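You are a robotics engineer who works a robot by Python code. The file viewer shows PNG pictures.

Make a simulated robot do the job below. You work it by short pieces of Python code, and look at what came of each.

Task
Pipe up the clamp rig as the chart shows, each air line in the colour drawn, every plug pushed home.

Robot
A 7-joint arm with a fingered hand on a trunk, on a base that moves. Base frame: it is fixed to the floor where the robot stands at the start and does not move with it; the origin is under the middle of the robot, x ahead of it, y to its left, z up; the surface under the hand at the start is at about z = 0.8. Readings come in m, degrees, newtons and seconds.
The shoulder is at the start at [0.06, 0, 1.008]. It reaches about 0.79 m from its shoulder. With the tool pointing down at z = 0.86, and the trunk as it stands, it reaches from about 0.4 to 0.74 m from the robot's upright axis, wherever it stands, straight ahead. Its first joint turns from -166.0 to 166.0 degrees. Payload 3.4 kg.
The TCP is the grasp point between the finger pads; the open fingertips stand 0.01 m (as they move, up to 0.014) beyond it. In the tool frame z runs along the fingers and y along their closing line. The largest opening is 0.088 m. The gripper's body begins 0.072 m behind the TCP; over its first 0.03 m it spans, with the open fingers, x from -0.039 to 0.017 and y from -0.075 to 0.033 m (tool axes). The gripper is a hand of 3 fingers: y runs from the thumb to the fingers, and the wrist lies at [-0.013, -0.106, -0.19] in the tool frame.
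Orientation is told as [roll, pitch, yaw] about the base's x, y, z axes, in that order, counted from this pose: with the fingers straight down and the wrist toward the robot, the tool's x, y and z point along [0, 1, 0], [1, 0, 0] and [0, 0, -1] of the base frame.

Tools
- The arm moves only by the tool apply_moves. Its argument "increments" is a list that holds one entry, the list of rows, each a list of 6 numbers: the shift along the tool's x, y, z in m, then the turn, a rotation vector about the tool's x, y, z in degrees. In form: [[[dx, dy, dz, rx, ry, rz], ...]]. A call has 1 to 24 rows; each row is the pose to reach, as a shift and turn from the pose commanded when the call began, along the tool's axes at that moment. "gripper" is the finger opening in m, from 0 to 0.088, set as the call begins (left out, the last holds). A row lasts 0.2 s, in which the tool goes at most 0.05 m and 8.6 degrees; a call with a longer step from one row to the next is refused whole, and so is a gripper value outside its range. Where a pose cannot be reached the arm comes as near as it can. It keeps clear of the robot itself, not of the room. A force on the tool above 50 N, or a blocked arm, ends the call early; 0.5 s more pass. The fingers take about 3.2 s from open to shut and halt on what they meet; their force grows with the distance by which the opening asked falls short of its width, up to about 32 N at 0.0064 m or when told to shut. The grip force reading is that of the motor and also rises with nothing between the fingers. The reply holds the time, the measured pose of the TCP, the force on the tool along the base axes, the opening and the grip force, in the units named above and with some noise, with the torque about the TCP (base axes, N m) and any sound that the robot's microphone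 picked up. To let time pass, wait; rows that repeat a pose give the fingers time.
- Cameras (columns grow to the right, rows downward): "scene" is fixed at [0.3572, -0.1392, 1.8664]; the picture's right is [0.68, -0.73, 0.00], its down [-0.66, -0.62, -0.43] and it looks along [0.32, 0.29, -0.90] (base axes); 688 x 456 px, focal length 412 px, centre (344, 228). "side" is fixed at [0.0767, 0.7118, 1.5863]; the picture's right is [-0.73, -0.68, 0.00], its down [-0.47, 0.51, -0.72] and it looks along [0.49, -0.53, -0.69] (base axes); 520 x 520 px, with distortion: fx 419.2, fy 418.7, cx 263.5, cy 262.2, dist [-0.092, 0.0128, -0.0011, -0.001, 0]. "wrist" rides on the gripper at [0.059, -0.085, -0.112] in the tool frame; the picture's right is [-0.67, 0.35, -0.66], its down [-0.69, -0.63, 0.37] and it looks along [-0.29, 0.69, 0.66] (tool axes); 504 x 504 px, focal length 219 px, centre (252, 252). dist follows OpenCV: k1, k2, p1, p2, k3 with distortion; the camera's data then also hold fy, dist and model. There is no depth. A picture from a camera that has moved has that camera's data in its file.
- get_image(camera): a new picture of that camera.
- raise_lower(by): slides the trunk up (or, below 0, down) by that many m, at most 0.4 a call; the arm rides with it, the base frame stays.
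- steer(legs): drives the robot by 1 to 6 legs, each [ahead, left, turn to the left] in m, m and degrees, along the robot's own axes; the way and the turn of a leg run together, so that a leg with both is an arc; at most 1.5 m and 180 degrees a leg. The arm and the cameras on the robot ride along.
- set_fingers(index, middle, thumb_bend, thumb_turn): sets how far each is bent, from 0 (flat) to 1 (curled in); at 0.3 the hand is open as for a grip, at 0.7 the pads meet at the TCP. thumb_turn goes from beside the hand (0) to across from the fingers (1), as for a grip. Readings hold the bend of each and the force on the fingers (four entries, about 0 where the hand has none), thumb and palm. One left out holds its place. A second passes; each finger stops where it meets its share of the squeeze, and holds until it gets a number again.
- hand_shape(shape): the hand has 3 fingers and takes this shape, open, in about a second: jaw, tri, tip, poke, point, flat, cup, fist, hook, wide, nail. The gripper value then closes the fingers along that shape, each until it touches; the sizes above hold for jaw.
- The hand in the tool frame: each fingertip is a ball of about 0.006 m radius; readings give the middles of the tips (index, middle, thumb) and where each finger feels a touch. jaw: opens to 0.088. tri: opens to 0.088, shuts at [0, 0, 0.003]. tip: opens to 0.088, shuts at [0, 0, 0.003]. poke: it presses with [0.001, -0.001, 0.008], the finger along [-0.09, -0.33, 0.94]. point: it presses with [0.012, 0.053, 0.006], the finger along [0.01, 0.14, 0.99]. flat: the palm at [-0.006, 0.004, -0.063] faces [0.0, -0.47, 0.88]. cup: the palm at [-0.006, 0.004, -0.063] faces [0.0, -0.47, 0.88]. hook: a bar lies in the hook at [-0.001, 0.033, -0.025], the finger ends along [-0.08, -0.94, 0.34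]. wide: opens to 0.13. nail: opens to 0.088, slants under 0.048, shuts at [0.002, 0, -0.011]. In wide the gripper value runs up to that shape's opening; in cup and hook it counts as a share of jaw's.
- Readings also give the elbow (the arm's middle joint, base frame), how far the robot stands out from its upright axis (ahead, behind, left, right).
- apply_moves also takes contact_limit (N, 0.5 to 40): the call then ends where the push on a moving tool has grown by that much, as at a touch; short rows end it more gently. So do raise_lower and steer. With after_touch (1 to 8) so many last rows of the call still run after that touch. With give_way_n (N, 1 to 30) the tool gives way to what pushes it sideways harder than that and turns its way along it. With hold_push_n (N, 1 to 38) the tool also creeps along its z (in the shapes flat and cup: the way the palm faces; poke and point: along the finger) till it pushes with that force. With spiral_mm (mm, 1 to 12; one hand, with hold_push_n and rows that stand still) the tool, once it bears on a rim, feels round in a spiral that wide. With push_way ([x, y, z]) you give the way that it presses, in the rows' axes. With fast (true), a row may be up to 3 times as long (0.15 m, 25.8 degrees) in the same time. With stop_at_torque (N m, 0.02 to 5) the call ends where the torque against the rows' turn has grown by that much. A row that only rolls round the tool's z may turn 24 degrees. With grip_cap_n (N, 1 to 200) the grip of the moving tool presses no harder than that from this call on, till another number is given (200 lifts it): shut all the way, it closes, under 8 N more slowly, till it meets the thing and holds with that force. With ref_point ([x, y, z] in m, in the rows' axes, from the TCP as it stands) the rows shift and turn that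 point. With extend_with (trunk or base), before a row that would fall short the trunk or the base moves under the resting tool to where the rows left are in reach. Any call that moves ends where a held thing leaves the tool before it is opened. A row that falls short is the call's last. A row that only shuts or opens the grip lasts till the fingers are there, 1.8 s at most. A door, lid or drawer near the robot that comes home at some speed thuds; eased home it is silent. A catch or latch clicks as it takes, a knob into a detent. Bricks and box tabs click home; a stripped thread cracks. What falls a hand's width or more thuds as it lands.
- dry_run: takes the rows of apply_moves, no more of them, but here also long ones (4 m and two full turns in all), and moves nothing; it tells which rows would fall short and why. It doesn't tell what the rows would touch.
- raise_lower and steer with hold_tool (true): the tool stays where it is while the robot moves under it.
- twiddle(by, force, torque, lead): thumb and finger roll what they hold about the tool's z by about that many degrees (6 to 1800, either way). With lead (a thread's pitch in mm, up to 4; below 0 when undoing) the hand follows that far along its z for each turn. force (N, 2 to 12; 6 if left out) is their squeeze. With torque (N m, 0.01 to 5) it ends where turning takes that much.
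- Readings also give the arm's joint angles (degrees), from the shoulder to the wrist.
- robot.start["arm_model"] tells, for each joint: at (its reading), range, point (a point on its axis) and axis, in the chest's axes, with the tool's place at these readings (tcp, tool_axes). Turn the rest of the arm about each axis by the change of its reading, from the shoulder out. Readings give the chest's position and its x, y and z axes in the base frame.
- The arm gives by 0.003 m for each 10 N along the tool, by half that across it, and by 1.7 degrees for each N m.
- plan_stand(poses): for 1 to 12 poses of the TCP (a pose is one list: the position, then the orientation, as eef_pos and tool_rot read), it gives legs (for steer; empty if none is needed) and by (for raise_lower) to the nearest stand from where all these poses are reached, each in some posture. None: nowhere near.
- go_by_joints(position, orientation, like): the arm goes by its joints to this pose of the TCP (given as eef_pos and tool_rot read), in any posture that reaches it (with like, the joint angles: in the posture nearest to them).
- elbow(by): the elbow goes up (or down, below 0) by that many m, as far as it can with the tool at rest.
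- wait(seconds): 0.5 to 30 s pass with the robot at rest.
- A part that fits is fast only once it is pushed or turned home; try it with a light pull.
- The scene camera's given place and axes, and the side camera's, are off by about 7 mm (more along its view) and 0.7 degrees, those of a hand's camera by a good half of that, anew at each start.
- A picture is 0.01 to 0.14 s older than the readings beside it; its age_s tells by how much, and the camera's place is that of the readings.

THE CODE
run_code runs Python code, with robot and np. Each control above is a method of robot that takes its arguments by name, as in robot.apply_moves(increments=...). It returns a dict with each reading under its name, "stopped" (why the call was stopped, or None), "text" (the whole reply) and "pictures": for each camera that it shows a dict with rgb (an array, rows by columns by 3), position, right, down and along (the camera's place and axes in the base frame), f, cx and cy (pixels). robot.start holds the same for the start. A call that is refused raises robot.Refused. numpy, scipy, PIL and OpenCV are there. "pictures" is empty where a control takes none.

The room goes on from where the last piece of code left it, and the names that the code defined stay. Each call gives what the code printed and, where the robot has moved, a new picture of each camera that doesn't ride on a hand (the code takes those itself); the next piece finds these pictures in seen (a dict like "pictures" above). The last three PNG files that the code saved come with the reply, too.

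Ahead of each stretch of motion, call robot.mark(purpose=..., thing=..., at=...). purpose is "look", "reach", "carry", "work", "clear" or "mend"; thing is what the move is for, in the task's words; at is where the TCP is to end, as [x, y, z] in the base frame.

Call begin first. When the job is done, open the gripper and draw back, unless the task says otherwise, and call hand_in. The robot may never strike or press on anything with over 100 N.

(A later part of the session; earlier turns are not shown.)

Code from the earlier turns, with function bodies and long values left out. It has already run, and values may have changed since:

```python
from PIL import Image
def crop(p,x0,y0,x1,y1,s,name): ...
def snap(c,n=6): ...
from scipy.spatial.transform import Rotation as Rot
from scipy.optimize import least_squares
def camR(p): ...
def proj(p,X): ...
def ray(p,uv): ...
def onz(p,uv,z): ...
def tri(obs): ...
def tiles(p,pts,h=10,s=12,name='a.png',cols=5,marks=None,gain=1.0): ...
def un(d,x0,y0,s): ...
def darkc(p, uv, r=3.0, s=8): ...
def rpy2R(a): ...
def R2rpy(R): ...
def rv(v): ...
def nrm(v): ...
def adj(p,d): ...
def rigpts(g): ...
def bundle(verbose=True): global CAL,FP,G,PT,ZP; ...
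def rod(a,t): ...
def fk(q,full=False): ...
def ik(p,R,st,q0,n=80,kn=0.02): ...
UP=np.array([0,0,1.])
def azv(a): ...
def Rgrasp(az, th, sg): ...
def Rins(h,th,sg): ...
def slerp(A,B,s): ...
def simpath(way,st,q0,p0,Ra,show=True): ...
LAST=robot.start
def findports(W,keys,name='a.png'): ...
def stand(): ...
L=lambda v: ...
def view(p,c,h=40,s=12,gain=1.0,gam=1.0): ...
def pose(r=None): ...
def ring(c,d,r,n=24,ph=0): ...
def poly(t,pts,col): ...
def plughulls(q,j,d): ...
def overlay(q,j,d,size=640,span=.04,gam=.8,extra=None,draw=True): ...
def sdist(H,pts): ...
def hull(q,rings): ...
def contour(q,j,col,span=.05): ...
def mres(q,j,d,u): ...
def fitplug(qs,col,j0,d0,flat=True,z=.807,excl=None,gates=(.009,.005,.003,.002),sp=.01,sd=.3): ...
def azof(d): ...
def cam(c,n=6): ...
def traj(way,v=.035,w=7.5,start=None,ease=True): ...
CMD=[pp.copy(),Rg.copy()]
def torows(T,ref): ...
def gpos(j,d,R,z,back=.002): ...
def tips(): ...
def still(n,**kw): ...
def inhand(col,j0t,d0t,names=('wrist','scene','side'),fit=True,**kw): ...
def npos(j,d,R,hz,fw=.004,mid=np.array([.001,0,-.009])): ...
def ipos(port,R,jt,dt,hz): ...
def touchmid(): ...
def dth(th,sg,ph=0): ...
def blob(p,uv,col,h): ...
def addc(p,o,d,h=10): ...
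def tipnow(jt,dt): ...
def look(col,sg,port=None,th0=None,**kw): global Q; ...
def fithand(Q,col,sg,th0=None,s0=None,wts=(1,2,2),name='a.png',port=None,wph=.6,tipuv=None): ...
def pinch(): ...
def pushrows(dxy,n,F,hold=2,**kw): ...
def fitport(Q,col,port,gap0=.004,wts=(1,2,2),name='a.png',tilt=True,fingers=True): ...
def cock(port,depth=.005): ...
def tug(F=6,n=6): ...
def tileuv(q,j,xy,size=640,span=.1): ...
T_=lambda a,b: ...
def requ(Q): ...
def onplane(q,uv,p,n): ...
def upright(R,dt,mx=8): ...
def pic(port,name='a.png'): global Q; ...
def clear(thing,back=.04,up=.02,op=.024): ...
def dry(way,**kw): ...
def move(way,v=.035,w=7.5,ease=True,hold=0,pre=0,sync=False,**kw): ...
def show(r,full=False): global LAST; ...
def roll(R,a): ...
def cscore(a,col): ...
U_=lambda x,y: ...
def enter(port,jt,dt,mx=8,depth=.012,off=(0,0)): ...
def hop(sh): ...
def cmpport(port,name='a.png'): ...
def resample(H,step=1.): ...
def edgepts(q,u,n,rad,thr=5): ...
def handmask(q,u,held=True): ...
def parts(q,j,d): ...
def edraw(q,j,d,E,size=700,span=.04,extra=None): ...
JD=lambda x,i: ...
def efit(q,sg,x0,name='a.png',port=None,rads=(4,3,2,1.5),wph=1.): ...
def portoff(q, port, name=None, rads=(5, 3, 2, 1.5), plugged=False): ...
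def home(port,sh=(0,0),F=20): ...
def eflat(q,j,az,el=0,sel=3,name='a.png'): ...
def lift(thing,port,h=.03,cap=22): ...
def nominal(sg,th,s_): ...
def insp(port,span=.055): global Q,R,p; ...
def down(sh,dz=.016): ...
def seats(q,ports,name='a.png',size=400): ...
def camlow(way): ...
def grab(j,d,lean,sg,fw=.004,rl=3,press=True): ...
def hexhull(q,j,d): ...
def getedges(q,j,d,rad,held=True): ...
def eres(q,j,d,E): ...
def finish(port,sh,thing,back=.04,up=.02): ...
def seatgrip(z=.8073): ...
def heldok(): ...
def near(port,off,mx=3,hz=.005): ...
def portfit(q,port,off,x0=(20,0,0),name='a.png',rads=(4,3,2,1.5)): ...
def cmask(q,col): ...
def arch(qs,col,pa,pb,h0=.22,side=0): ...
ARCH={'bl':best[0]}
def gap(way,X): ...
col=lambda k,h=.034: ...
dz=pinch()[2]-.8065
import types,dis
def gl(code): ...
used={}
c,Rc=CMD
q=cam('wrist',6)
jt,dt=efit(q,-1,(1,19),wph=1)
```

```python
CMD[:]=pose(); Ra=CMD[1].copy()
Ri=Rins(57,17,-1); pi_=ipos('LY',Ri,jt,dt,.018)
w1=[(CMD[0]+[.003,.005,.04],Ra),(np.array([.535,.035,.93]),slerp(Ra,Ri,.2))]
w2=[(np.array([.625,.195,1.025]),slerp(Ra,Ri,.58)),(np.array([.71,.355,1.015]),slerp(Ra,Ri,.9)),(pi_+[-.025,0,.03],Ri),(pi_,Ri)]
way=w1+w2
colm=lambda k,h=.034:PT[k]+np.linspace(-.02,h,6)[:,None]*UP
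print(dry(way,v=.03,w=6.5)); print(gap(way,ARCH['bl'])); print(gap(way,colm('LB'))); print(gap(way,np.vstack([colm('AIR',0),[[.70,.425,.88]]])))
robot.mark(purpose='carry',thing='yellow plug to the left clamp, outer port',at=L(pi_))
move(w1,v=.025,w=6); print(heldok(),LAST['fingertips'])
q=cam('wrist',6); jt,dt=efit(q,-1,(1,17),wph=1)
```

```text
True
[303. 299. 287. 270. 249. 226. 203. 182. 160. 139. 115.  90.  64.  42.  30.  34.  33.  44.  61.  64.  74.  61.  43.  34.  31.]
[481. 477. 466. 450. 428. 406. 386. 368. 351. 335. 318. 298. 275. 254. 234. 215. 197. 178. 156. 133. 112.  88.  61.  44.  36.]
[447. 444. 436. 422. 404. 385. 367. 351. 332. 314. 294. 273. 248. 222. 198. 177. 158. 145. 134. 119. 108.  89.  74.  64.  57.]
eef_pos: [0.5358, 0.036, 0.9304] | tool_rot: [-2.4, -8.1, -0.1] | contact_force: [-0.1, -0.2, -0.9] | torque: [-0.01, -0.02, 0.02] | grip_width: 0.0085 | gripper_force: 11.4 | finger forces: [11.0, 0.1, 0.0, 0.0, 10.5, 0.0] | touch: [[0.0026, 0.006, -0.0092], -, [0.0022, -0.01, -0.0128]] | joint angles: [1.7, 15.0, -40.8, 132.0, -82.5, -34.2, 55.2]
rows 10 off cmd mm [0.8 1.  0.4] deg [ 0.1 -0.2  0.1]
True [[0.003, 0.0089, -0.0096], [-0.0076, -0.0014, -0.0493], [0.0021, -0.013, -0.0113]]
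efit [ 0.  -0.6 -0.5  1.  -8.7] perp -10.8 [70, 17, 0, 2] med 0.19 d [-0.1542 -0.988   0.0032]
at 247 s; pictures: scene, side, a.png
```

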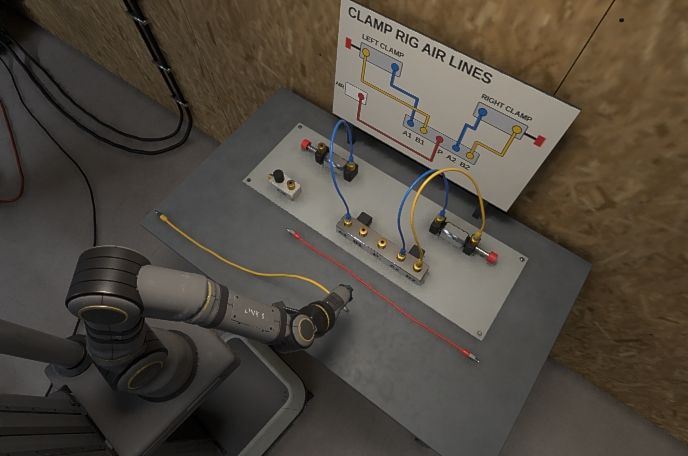

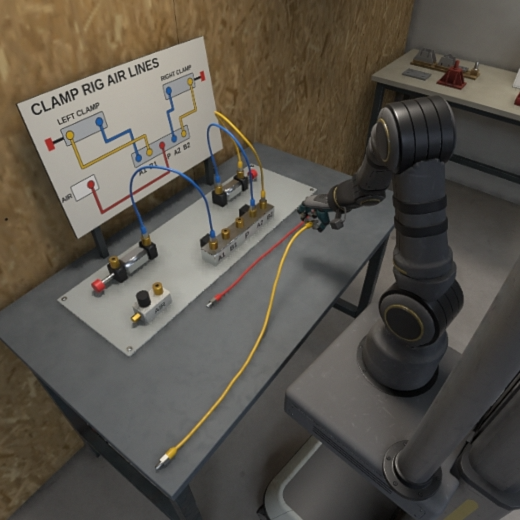

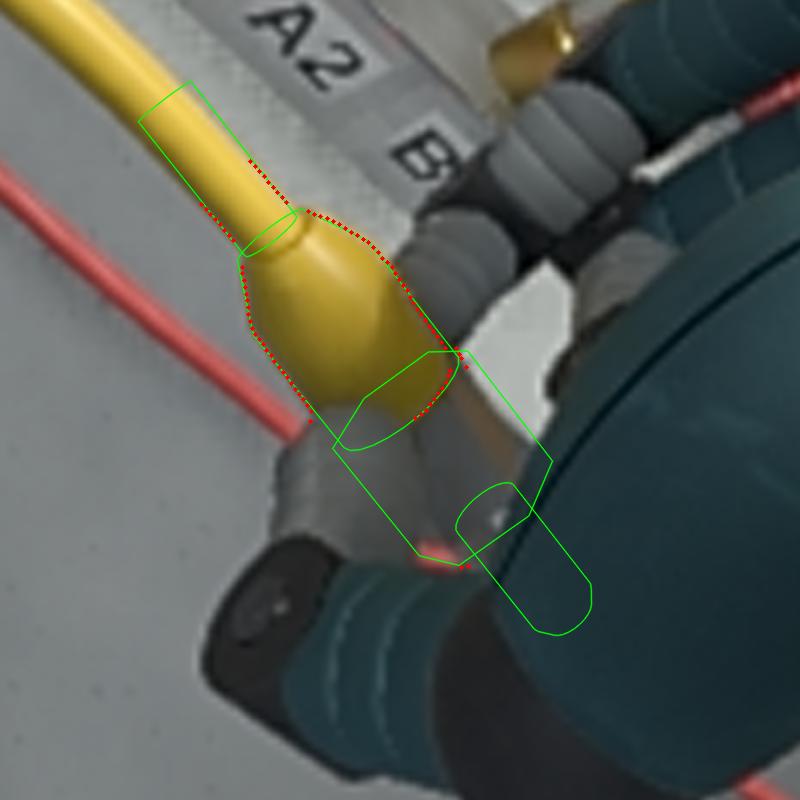

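```python
robot.mark(purpose='carry',thing='yellow plug to port B1',at=L(PT['B1']+[.009,.005,.045]))
r=still(2,gripper=0.0,grip_cap_n=26); print(LAST['fingertips'],heldok())
Q=[cam(c,6) for c in ('wrist','scene','side')]; jt,dt=efit(Q[0],-1,(1,3),wph=1)
p,R=pose(); Wc=p+R@[-.013,-.106,-.19]; ims=[]
for q in Q[1:]:
    t,f=view(q,proj(q,Wc*.6+p*.4),70,5,gam=.7)
    for rr in (.04,.05,.06): poly(t,f(proj(q,ring(Wc,nrm(Wc-q['position']),rr))),(0,255,0))
    ims.append(t)
Image.fromarray(np.hstack(ims)).save('b.png')
jL,dL=fitplug(Q[1:],'Y',onz(Q[2],(169,456),.8075),azv(100),z=.8075)
```

```text
eef_pos: [0.5356, 0.0359, 0.9302] | tool_rot: [-2.4, -8.1, -0.1] | contact_force: [0.1, -0.1, -0.8] | mean force: [0.21, -0.46, -0.07] | torque: [-0.02, -0.01, 0.01] | grip_width: 0.0085 | gripper_force: 12.0 | finger forces: [11.0, 0.0, 0.0, 0.1, 10.5, 0.1] | touch: [[0.003, 0.0055, -0.0086], -, [0.0015, -0.0089, -0.0131]] | joint angles: [1.7, 15.1, -40.9, 132.0, -82.4, -34.3, 55.1]
[[0.003, 0.0089, -0.0096], [-0.0076, -0.0014, -0.0493], [0.0021, -0.013, -0.0113]] True
efit [ 0.9 -0.1 -1.2 10.5 -1.1] perp -2.6 [70, 14, 1, 2] med 0.22 d [-0.0009 -0.9898 -0.1422] 
fit [0.3992 0.6082 0.8075] az 93.8 el 0.0 n [20, 52] rms 0.53
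at 247 s; pictures: scene, side, a.png, b.png
```

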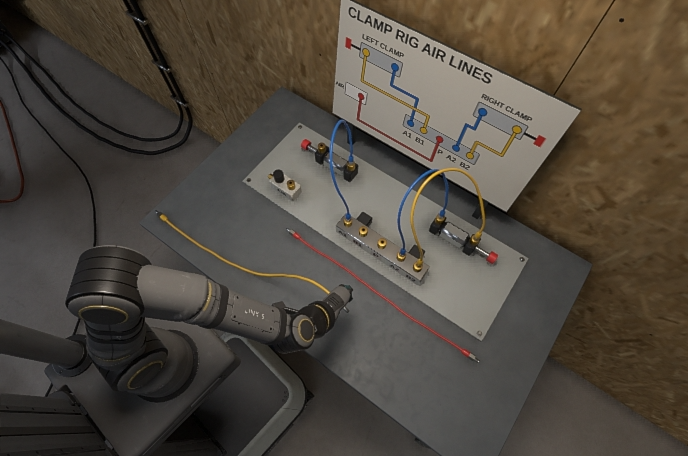

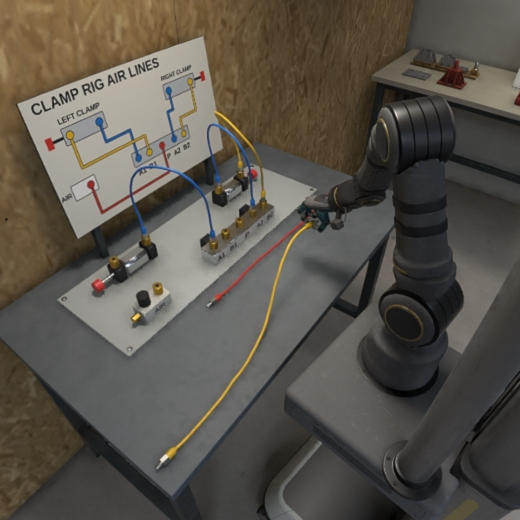

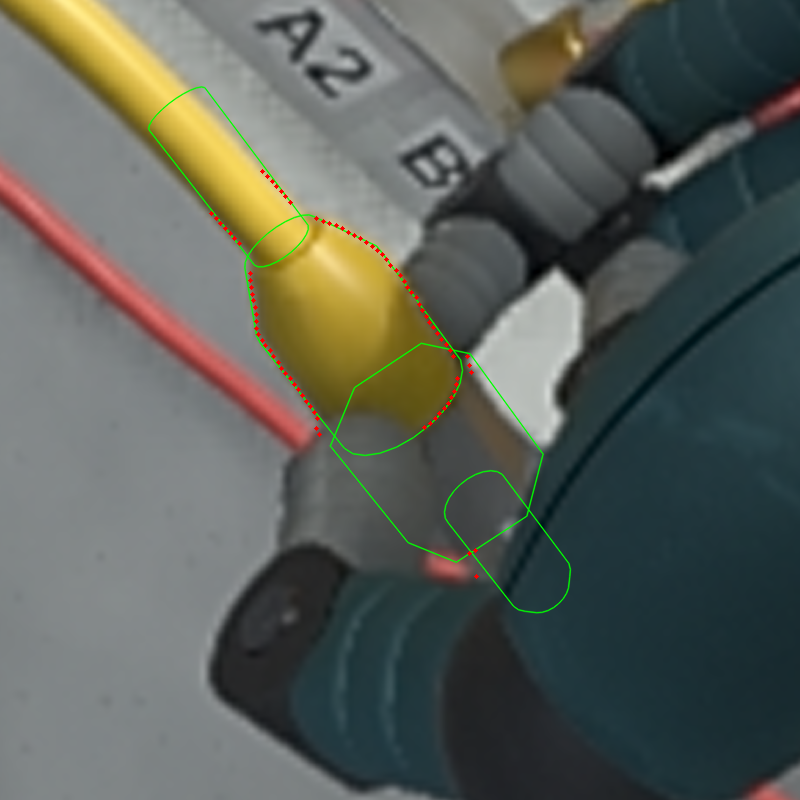

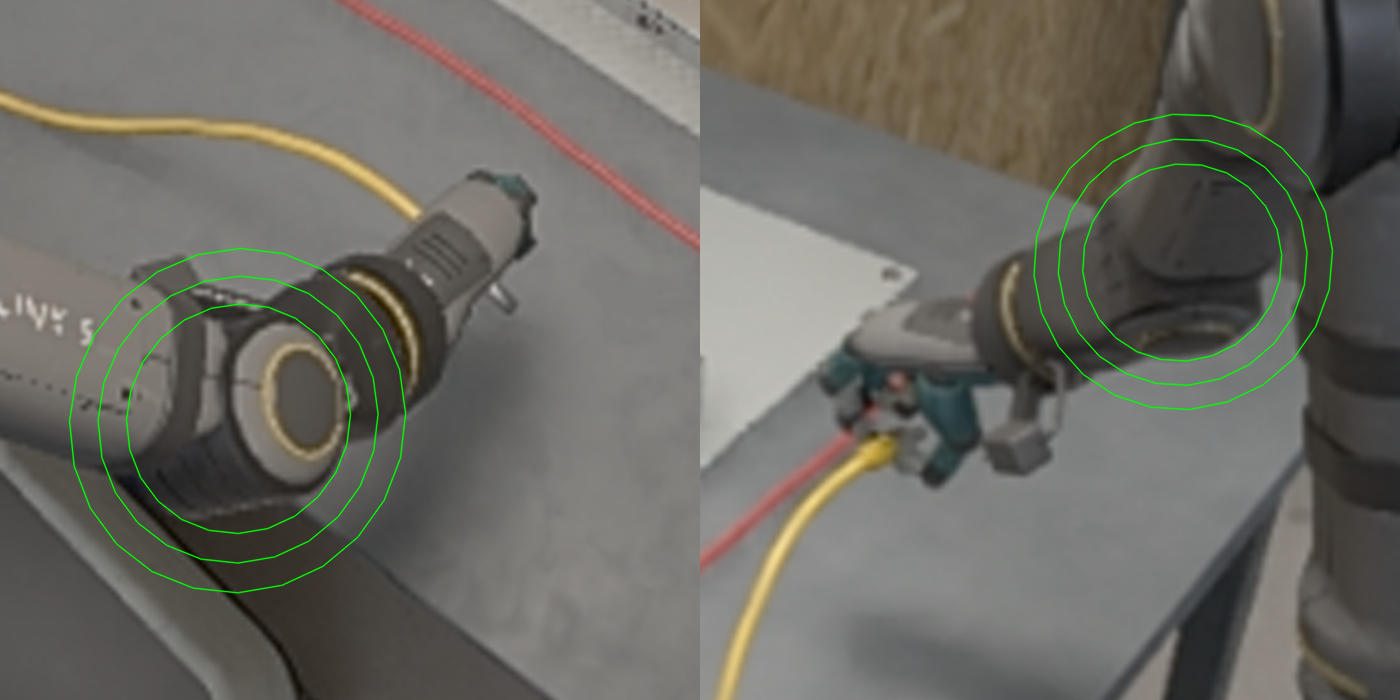

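```python
r=still(3,gripper=0.0,grip_cap_n=28); print(LAST['fingertips'],heldok())
Q=[cam(c,8) for c in ('wrist','scene','side')]; jt,dt=efit(Q[0],-1,(1,7),wph=1,name='b.png')
p,R=pose()
Image.fromarray(np.hstack([overlay(q,p+R@jt,R@dt,700,span=.06,gam=.7) for q in Q[1:]])).save('a.png')
```

```text
eef_pos: [0.5356, 0.0359, 0.9302] | tool_rot: [-2.4, -8.1, -0.1] | contact_force: [-0.4, -0.1, -0.7] | mean force: [-0.24, -0.16, -0.36] | torque: [0.01, -0.02, -0.02] | grip_width: 0.0085 | gripper_force: 12.4 | finger forces: [12.1, 0.0, 0.1, 0.0, 11.5, 0.0] | touch: [[0.0015, 0.006, -0.0093], -, [0.002, -0.0087, -0.0128]] | joint angles: [1.7, 15.1, -40.9, 132.0, -82.4, -34.3, 55.1]
[[0.003, 0.0089, -0.0096], [-0.0076, -0.0014, -0.0493], [0.0021, -0.013, -0.0113]] True
efit [ 0.7 -0.1 -1.1  9.6 -2.1] perp -3.7 [69, 14, 1, 1] med 0.20 d [-0.0203 -0.9914 -0.1296]
at 248 s; pictures: scene, side, b.png, a.png
```

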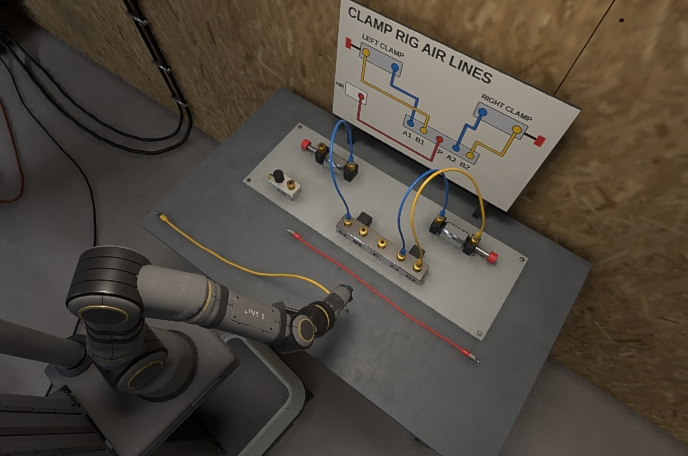

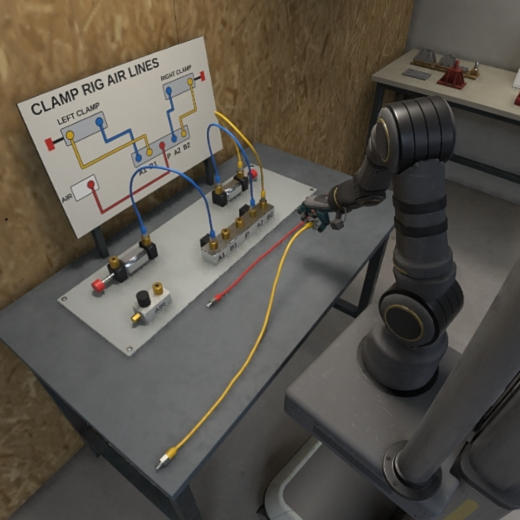

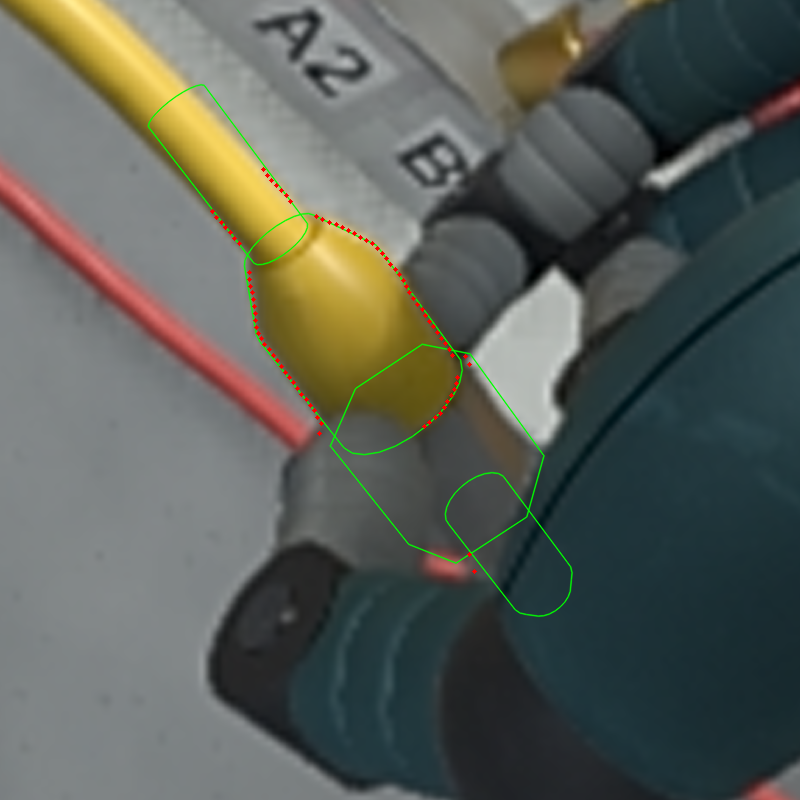

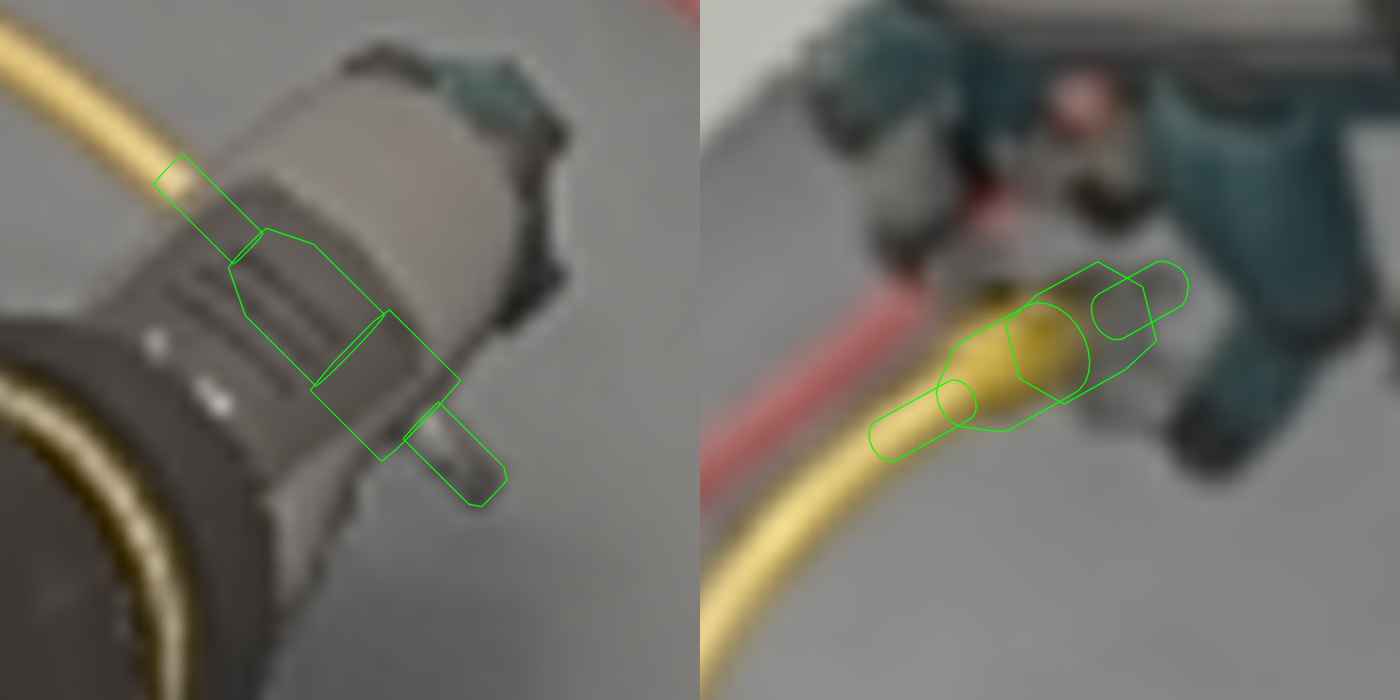

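```python
Ra=CMD[1].copy(); Ri=Rins(27,9,-1); pi_=ipos('B1',Ri,jt,dt,.018)
way=[(np.array([.625,.07,.97]),slerp(Ra,Rins(0,9,-1),.5)),(pi_+[-.025,-.015,.025],Rins(17,13,-1)),(pi_,Ri)]
print(dry(way,v=.025,w=6)); print(gap(way,ARCH['bl'])); print(gap(way,colm('A1')))
robot.mark(purpose='carry',thing='yellow plug to port B1',at=L(pi_))
move(way,v=.025,w=6); print(heldok(),LAST['fingertips'])
q=cam('wrist',8); jt,dt=efit(q,-1,(1,9),wph=1.5,port='B1',name='b.png'); insp('B1')
```

```text
True
[217. 215. 212. 207. 202. 192. 181. 169. 156. 143. 131. 118. 104.  86.  65.  42.  35.  31.]
[224. 223. 222. 219. 211. 202. 191. 180. 168. 155. 143. 130. 115.  99.  75.  48.  37.  32.]
eef_pos: [0.7409, 0.1442, 0.9094] | tool_rot: [81.0, 0.3, -62.7] | contact_force: [0.1, 0.3, -0.7] | torque: [-0.02, -0.06, 0.0] | grip_width: 0.0089 | gripper_force: 13.1 | finger forces: [12.2, 0.1, 0.0, 0.1, 11.3, 0.0] | touch: [[0.0032, 0.0045, -0.0085], -, [0.0029, -0.0088, -0.0133]] | joint angles: [1.4, 53.8, -11.4, 109.9, 0.6, -65.6, 93.9]
rows 21 off cmd mm [-1.5  1.7 -0.6] deg [0.3 0.1 0.3]
True [[0.0038, 0.009, -0.0112], [-0.0076, -0.0014, -0.0493], [0.0022, -0.0128, -0.0117]]
efit [ 0.8 -1.5 -1.   7.   2.3] perp -1.7 [69, 16, 0, 1] med 0.25 d [-0.0149 -0.0464 -0.9988] ('tip-port', array([-3.1, -0.1, 18.1]))
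tip-port [-3.1 -0.1 18.1] d [-0.0149 -0.0464 -0.9988]
at 253 s; pictures: scene, side, b.png, a.png
```

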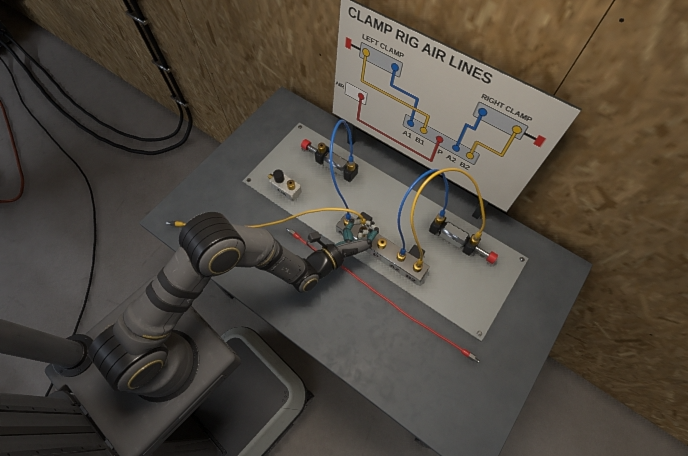

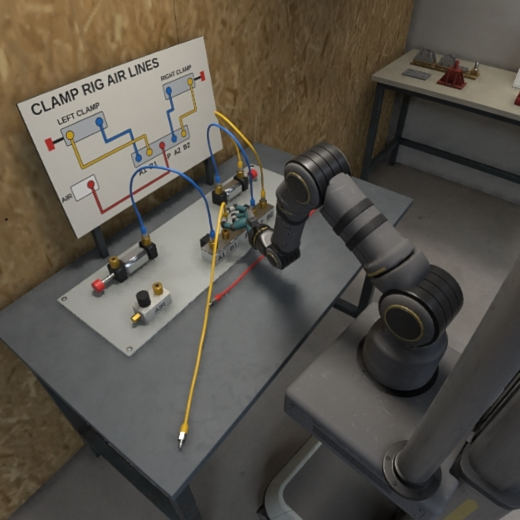

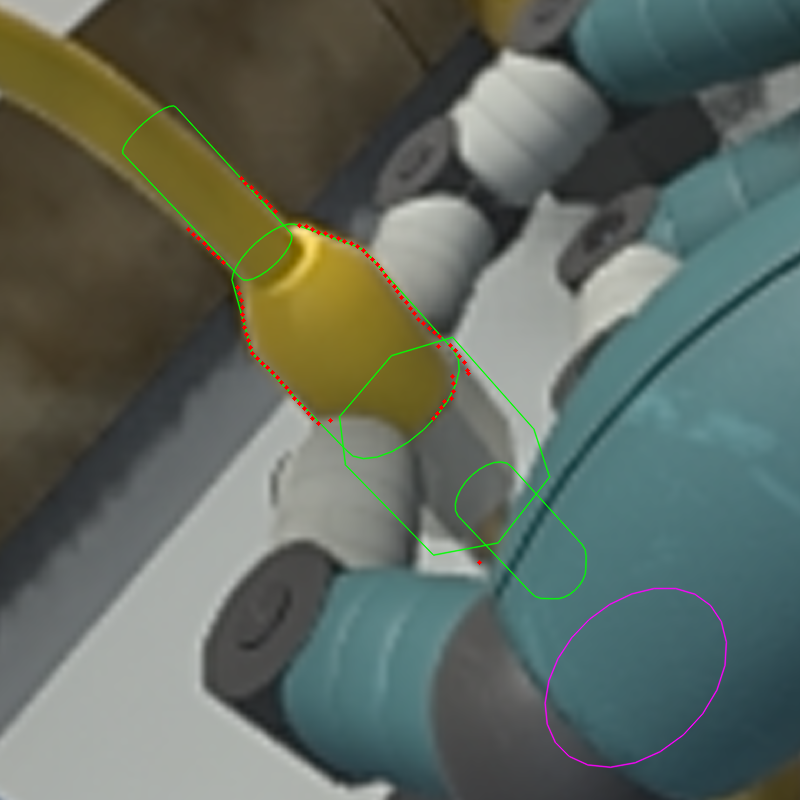

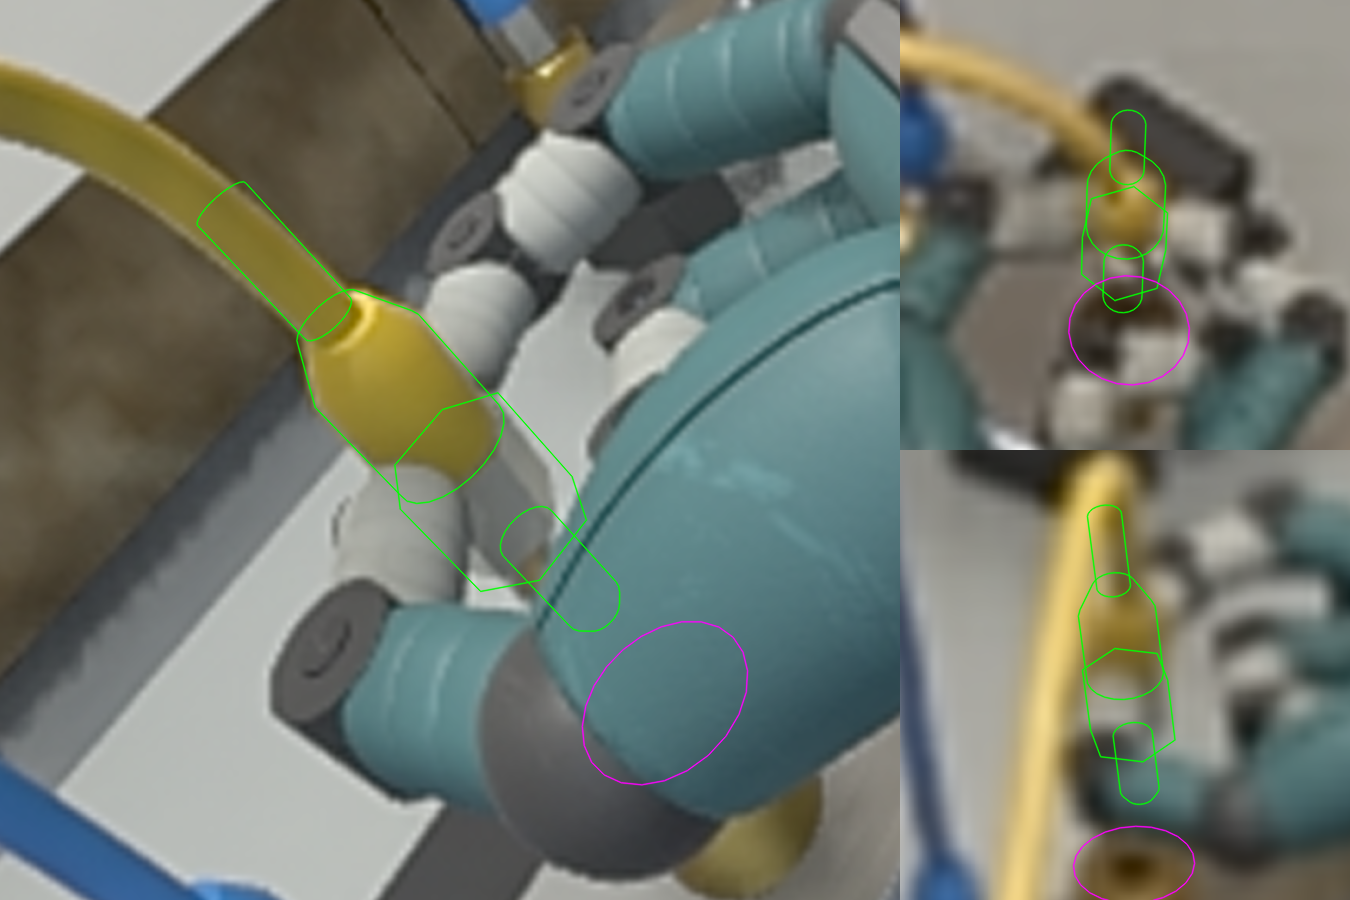

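```python
j_e,d_e=jt,dt
Q=[cam(c,14) for c in ('wrist','scene','side')]
j_h,d_h=fithand(Q,'Y',-1,th0=10,s0=1,port='B1',name=None)
print((tipnow(j_h,d_h)-PT['B1'])*1000)
for th0 in (5,11,15):
    efit(Q[0],-1,(1,th0),wph=.3,port='B1',name=None)
try: portoff(Q[0],'A1',plugged=True,name='c.png')
except Exception as e: print(e)
p,R=pose()
Image.fromarray(np.vstack([np.hstack([overlay(q,p+R@j_h,R@d_h,600,span=.05,gam=.7,draw=dr,extra=[ring(PT['B1'],UP,.004),ring(PT['A1']+UP*.028,UP,.007)] if dr else None) for q in Q]) for dr in (0,1)])).save('a.png')
```

```text
hand fit [ 1.9 -0.8 -0.8  6.5  3.7  0.1  1.1  0.4 -0.  -1.2 -0.9 -0.2] perp -0.4 n [95, 10, 14] rms 0.46 d [-0.0122 -0.0722 -0.9973] tip [0.7304 0.1401 0.8878]
[-2.8256 -1.3739 19.2288]
efit [ 0.8 -1.4 -1.1  7.5  2.6] perp -1.4 [70, 17, 0, 0] med 0.24 d [-0.0051 -0.0482 -0.9988] ('tip-port', array([-2.6, -0.2, 18.1]))
efit [ 0.8 -1.4 -1.1  7.5  2.6] perp -1.4 [70, 16, 0, 0] med 0.26 d [-0.0057 -0.0478 -0.9988] ('tip-port', array([-2.7, -0.1, 18.1]))
efit [ 0.6 -1.6 -0.9  4.3 -0.4] perp -4.5 [69, 16, 0, 1] med 0.24 d [-0.0789 -0.0274 -0.9965] ('tip-port', array([-5. ,  0.5, 17.9]))
A1 seen shifted by mm [-0.   1.3  0.2] lateral 1.3 along [-0.15  0.99  0.  ] up 0.2 112 med 0.13
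at 253 s; pictures: c.png, a.png
```

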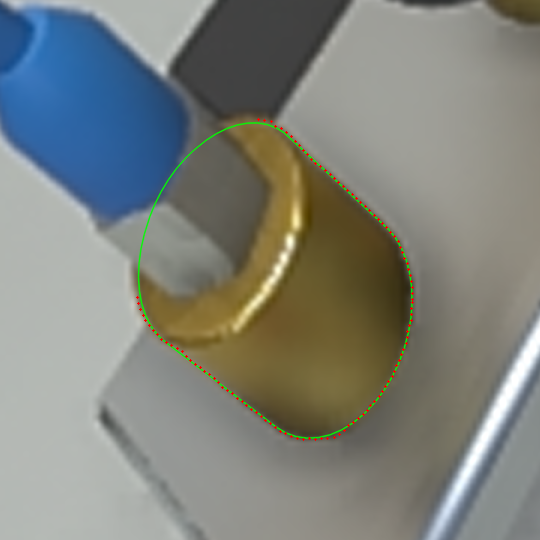

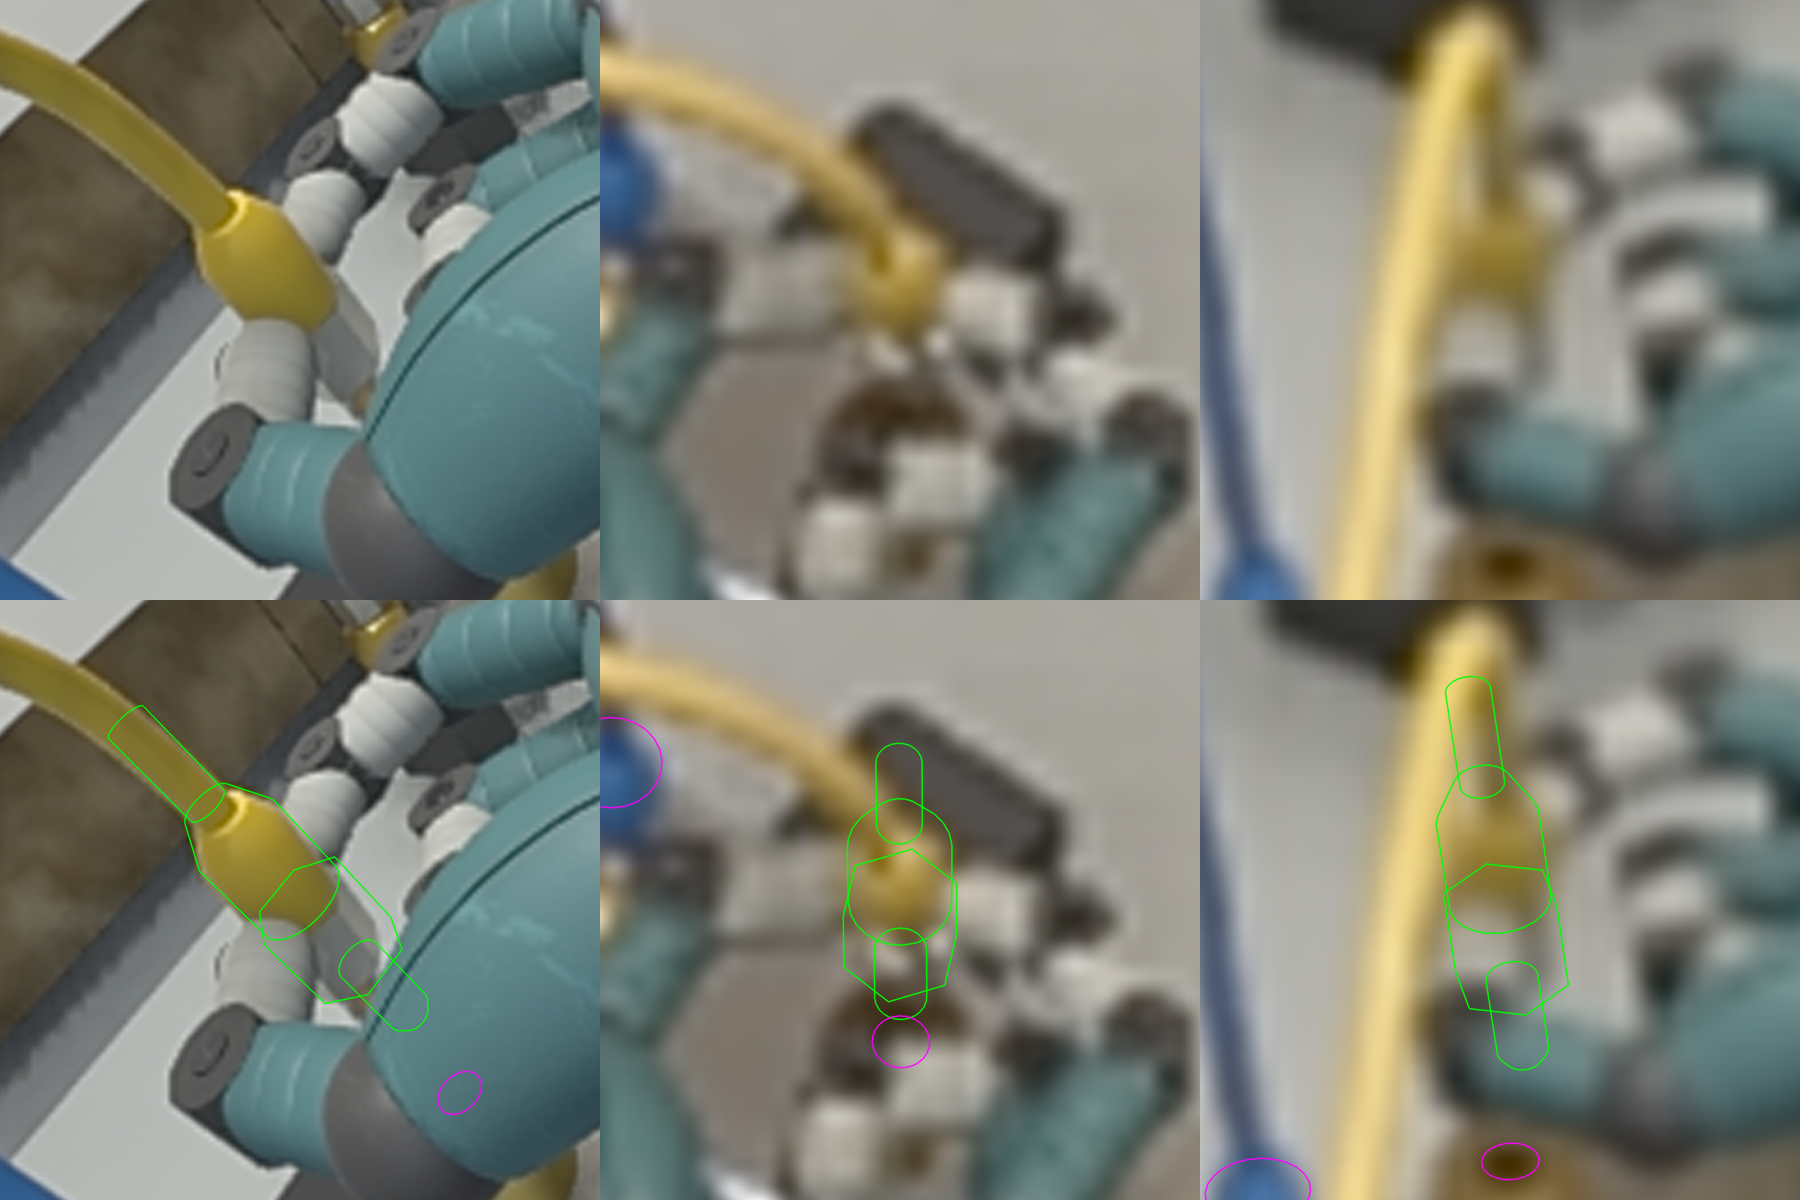

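```python
def efixed(q,sg,th,x0=(1,0,0,3),name=None,port=None,rads=(4,3,2,1.5)):
    p,R=pose(); ft=np.array(LAST['fingertips']); m=(ft[0]+ft[2])/2
    def un_(x):
        dt=dth(th,sg,x[3]); return m-dt*x[0]*1e-3+np.array([0,x[1]*1e-3,0])+np.cross(dt,[0,1,0])*x[2]*1e-3,dt
    W_=lambda x:(p+R@un_(x)[0],R@un_(x)[1]); x=np.array(x0,float)
    for rad in rads:
        E=getedges(q,*W_(x),rad); s=least_squares(lambda x:np.r_[eres(q,*W_(x),E),np.repeat(x[1:3]*.3,16)],x,loss='soft_l1',f_scale=.3); x=s.x
    a,b=un_(x); print('efixed',th,x.round(1),'cost %.2f'%s.cost,'d',R@b,((tipnow(a,b)-PT[port])*1000).round(1) if port else ''); return a,b
jt,dt=efixed(Q[0],-1,10.3,(1,-1,-1,5),port='B1')
robot.mark(purpose='work',thing='yellow plug into port B1',at=L(ipos('B1',pose()[1],jt,dt,-.014)))
near('B1',(0.2,1.2,0),mx=3)
Q=[cam(c,12) for c in ('wrist','scene','side')]
jt,dt=efixed(Q[0],-1,10.3,(1,-1,-1,5),port='B1'); efit(Q[0],-1,(1,9),wph=.3,port='B1',name=None); portoff(Q[0],'A1',plugged=True)
def two(port,others=(),span=.05):
    p,R=pose(); Image.fromarray(np.vstack([np.hstack([overlay(q,p+R@jt,R@dt,600,span=span,gam=.7,draw=dr,extra=[ring(PT[port],UP,.004),ring(PT[port],UP,.0112)]+[ring(PT[k]+UP*.028,UP,.007) for k in others] if dr else None) for q in Q]) for dr in (0,1)])).save('a.png')
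two('B1',['A1'])
```

```text
efixed 10.3 [ 1.1 -1.4 -1.2  4.6] cost 6.29 d [ 0.0546 -0.0564 -0.9969] [-1.  -0.3 18.5]
eef_pos: [0.7434, 0.1456, 0.8959] | tool_rot: [80.3, 2.7, -62.6] | contact_force: [-0.6, -1.2, -0.1] | torque: [-0.03, 0.0, 0.02] | grip_width: 0.009 | gripper_force: 13.1 | finger forces: [12.0, 0.0, 0.0, 0.0, 11.1, 0.1] | touch: [[0.0044, 0.0051, -0.0099], -, [0.0039, -0.0092, -0.0116]] | joint angles: [2.1, 55.3, -10.6, 108.3, 0.0, -63.7, 95.1]
rows 7 off cmd mm [-0.4  1.8 -0.1] deg [-0.1 -0.2  0.4]
[[0.0062, 0.0079, -0.0107], [-0.0076, -0.0014, -0.0493], [0.0022, -0.0128, -0.0117]]
efixed 10.3 [-0.5 -0.4 -1.7  3.8] cost 5.22 d [ 0.0184 -0.0128 -0.9997] [1.8 2.  4.7]
efit [-1.1 -1.  -0.9 -1.5 -6.2] perp -17.0 [68, 16, 0, 0] med 0.22 d [-0.2419  0.0488 -0.9691] ('tip-port', array([-6.8,  4. ,  4.9]))
A1 seen shifted by mm [0.6 1.5 0.8] lateral 1.4 along [-0.17  0.99  0.  ] up 1.2 116 med 0.12
at 255 s; pictures: scene, side, a.png
```

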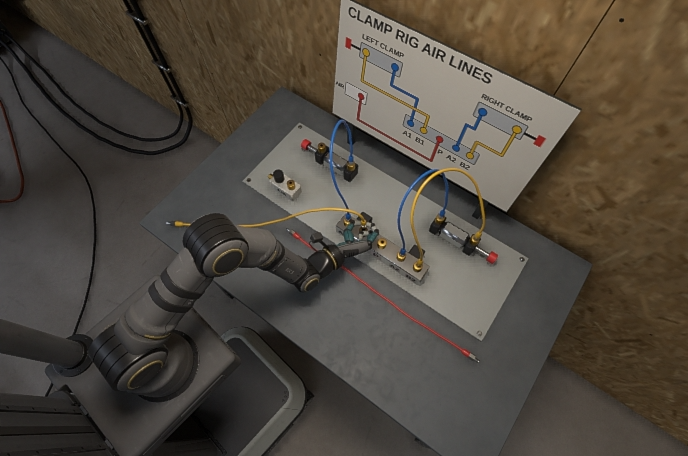

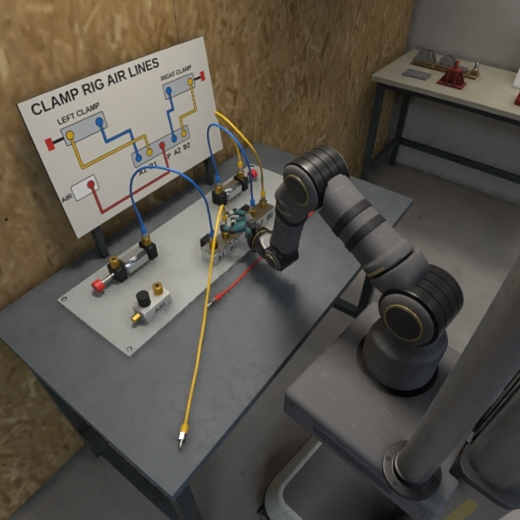

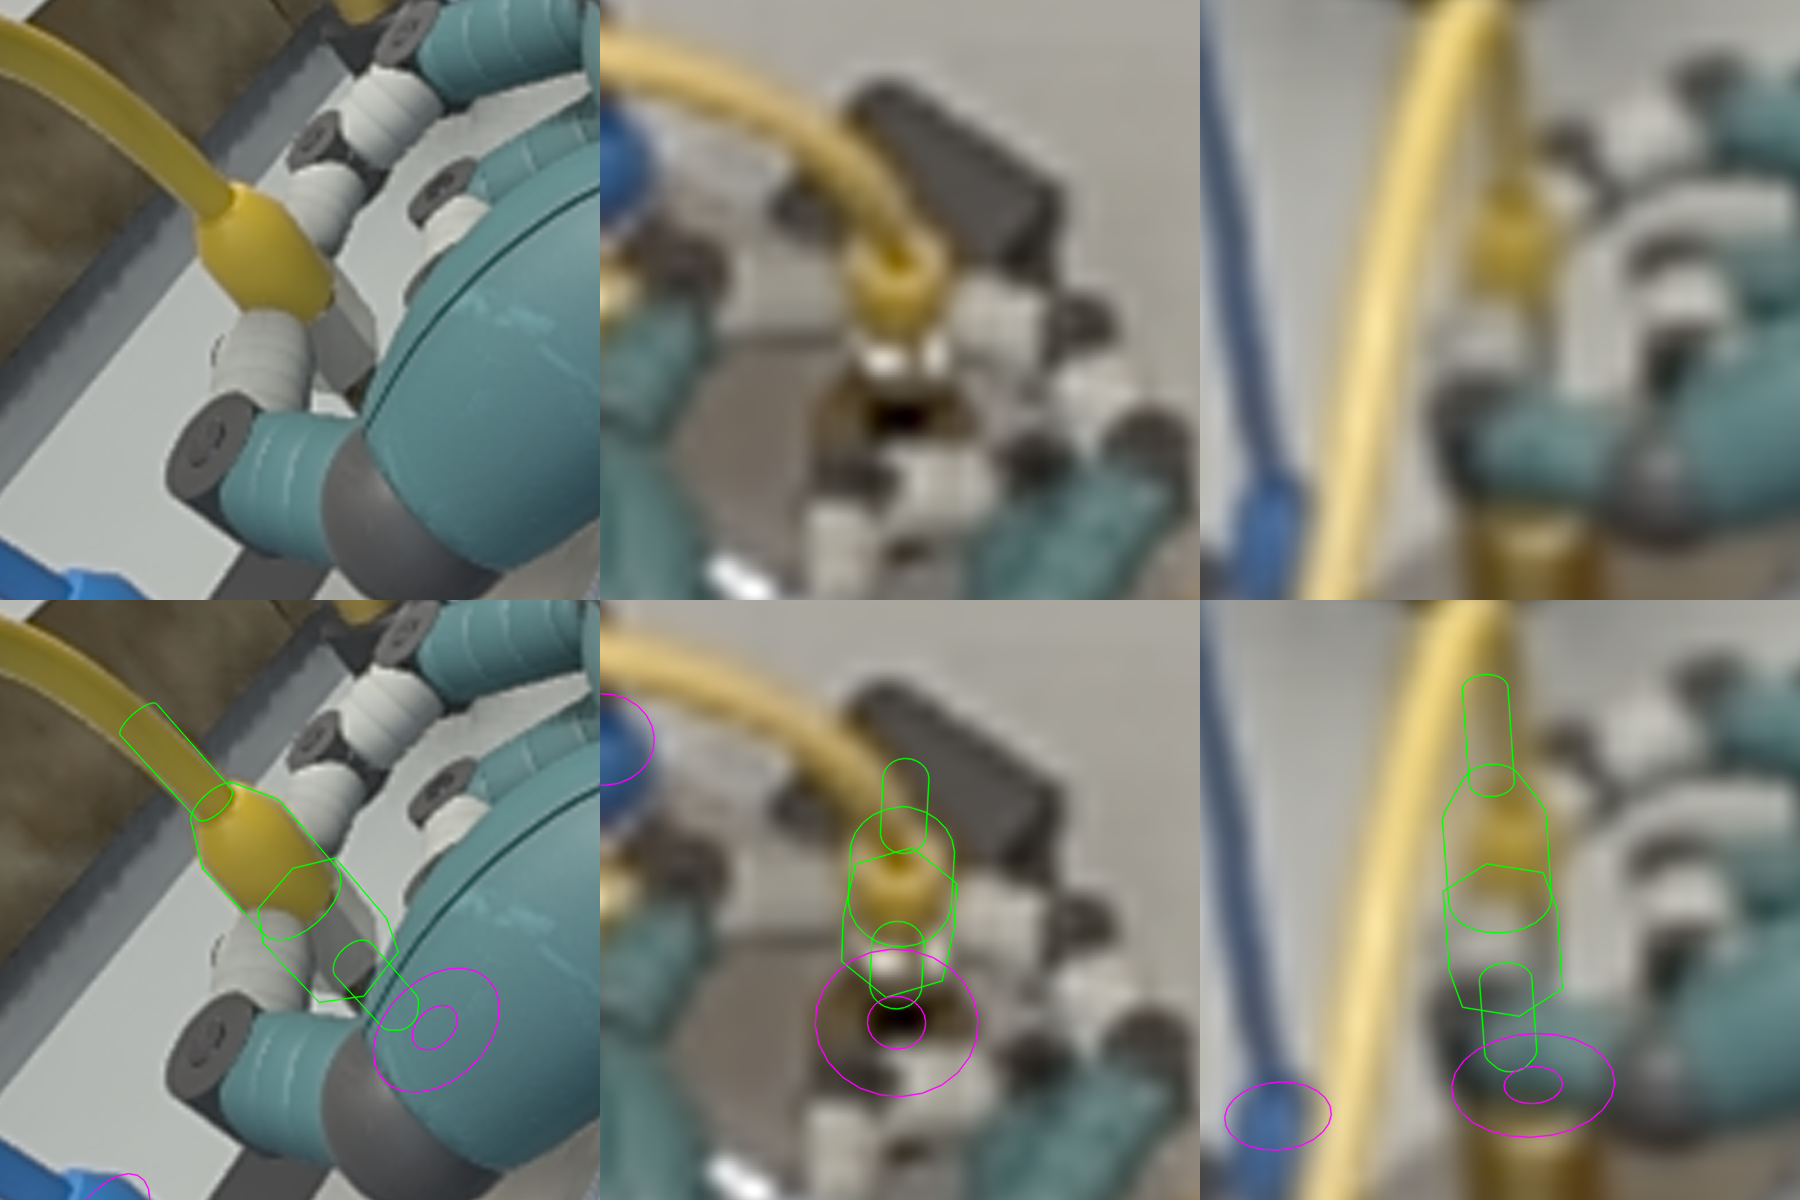

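```python
down((-.3,-.7))
print('tip-port',((tipnow(jt,dt)-PT['B1'])*1000).round(1),LAST['fingertips'])
Q=[cam(c,8) for c in ('wrist','scene','side')]
jt,dt=efixed(Q[0],-1,10.3,(0,-1,-1,4),port='B1'); two('B1',['A1'])
```

```text
eef_pos: [0.7426, 0.1448, 0.8898] | tool_rot: [80.3, 2.7, -62.6] | contact_force: [0.6, -0.3, 0.8] | torque: [-0.04, -0.03, 0.02] | grip_width: 0.0084 | gripper_force: 22.6 | finger forces: [21.5, 0.0, 0.0, 0.1, 19.6, 0.1] | touch: [[0.0017, 0.0052, -0.0089], -, [0.0041, -0.0092, -0.0103]] | joint angles: [2.4, 56.5, -10.4, 107.7, 0.1, -64.2, 95.0] | stopped in row 7: the force on the tool changed by as much as was asked; the commanded pose now lies on the ro
rows 9 off cmd mm [0. 0. 0.] deg [0. 0. 0.]
tip-port [ 1.   1.2 -1.4] [[0.0032, 0.0094, -0.0113], [-0.0076, -0.0014, -0.0493], [0.0048, -0.0128, -0.0122]]
efixed 10.3 [ -0.6  -0.3  -1.4 -11.8] cost 4.61 d [-0.1061  0.227  -0.9681] [-3.   7.  -0.8]
at 258 s; pictures: scene, side, a.png
```

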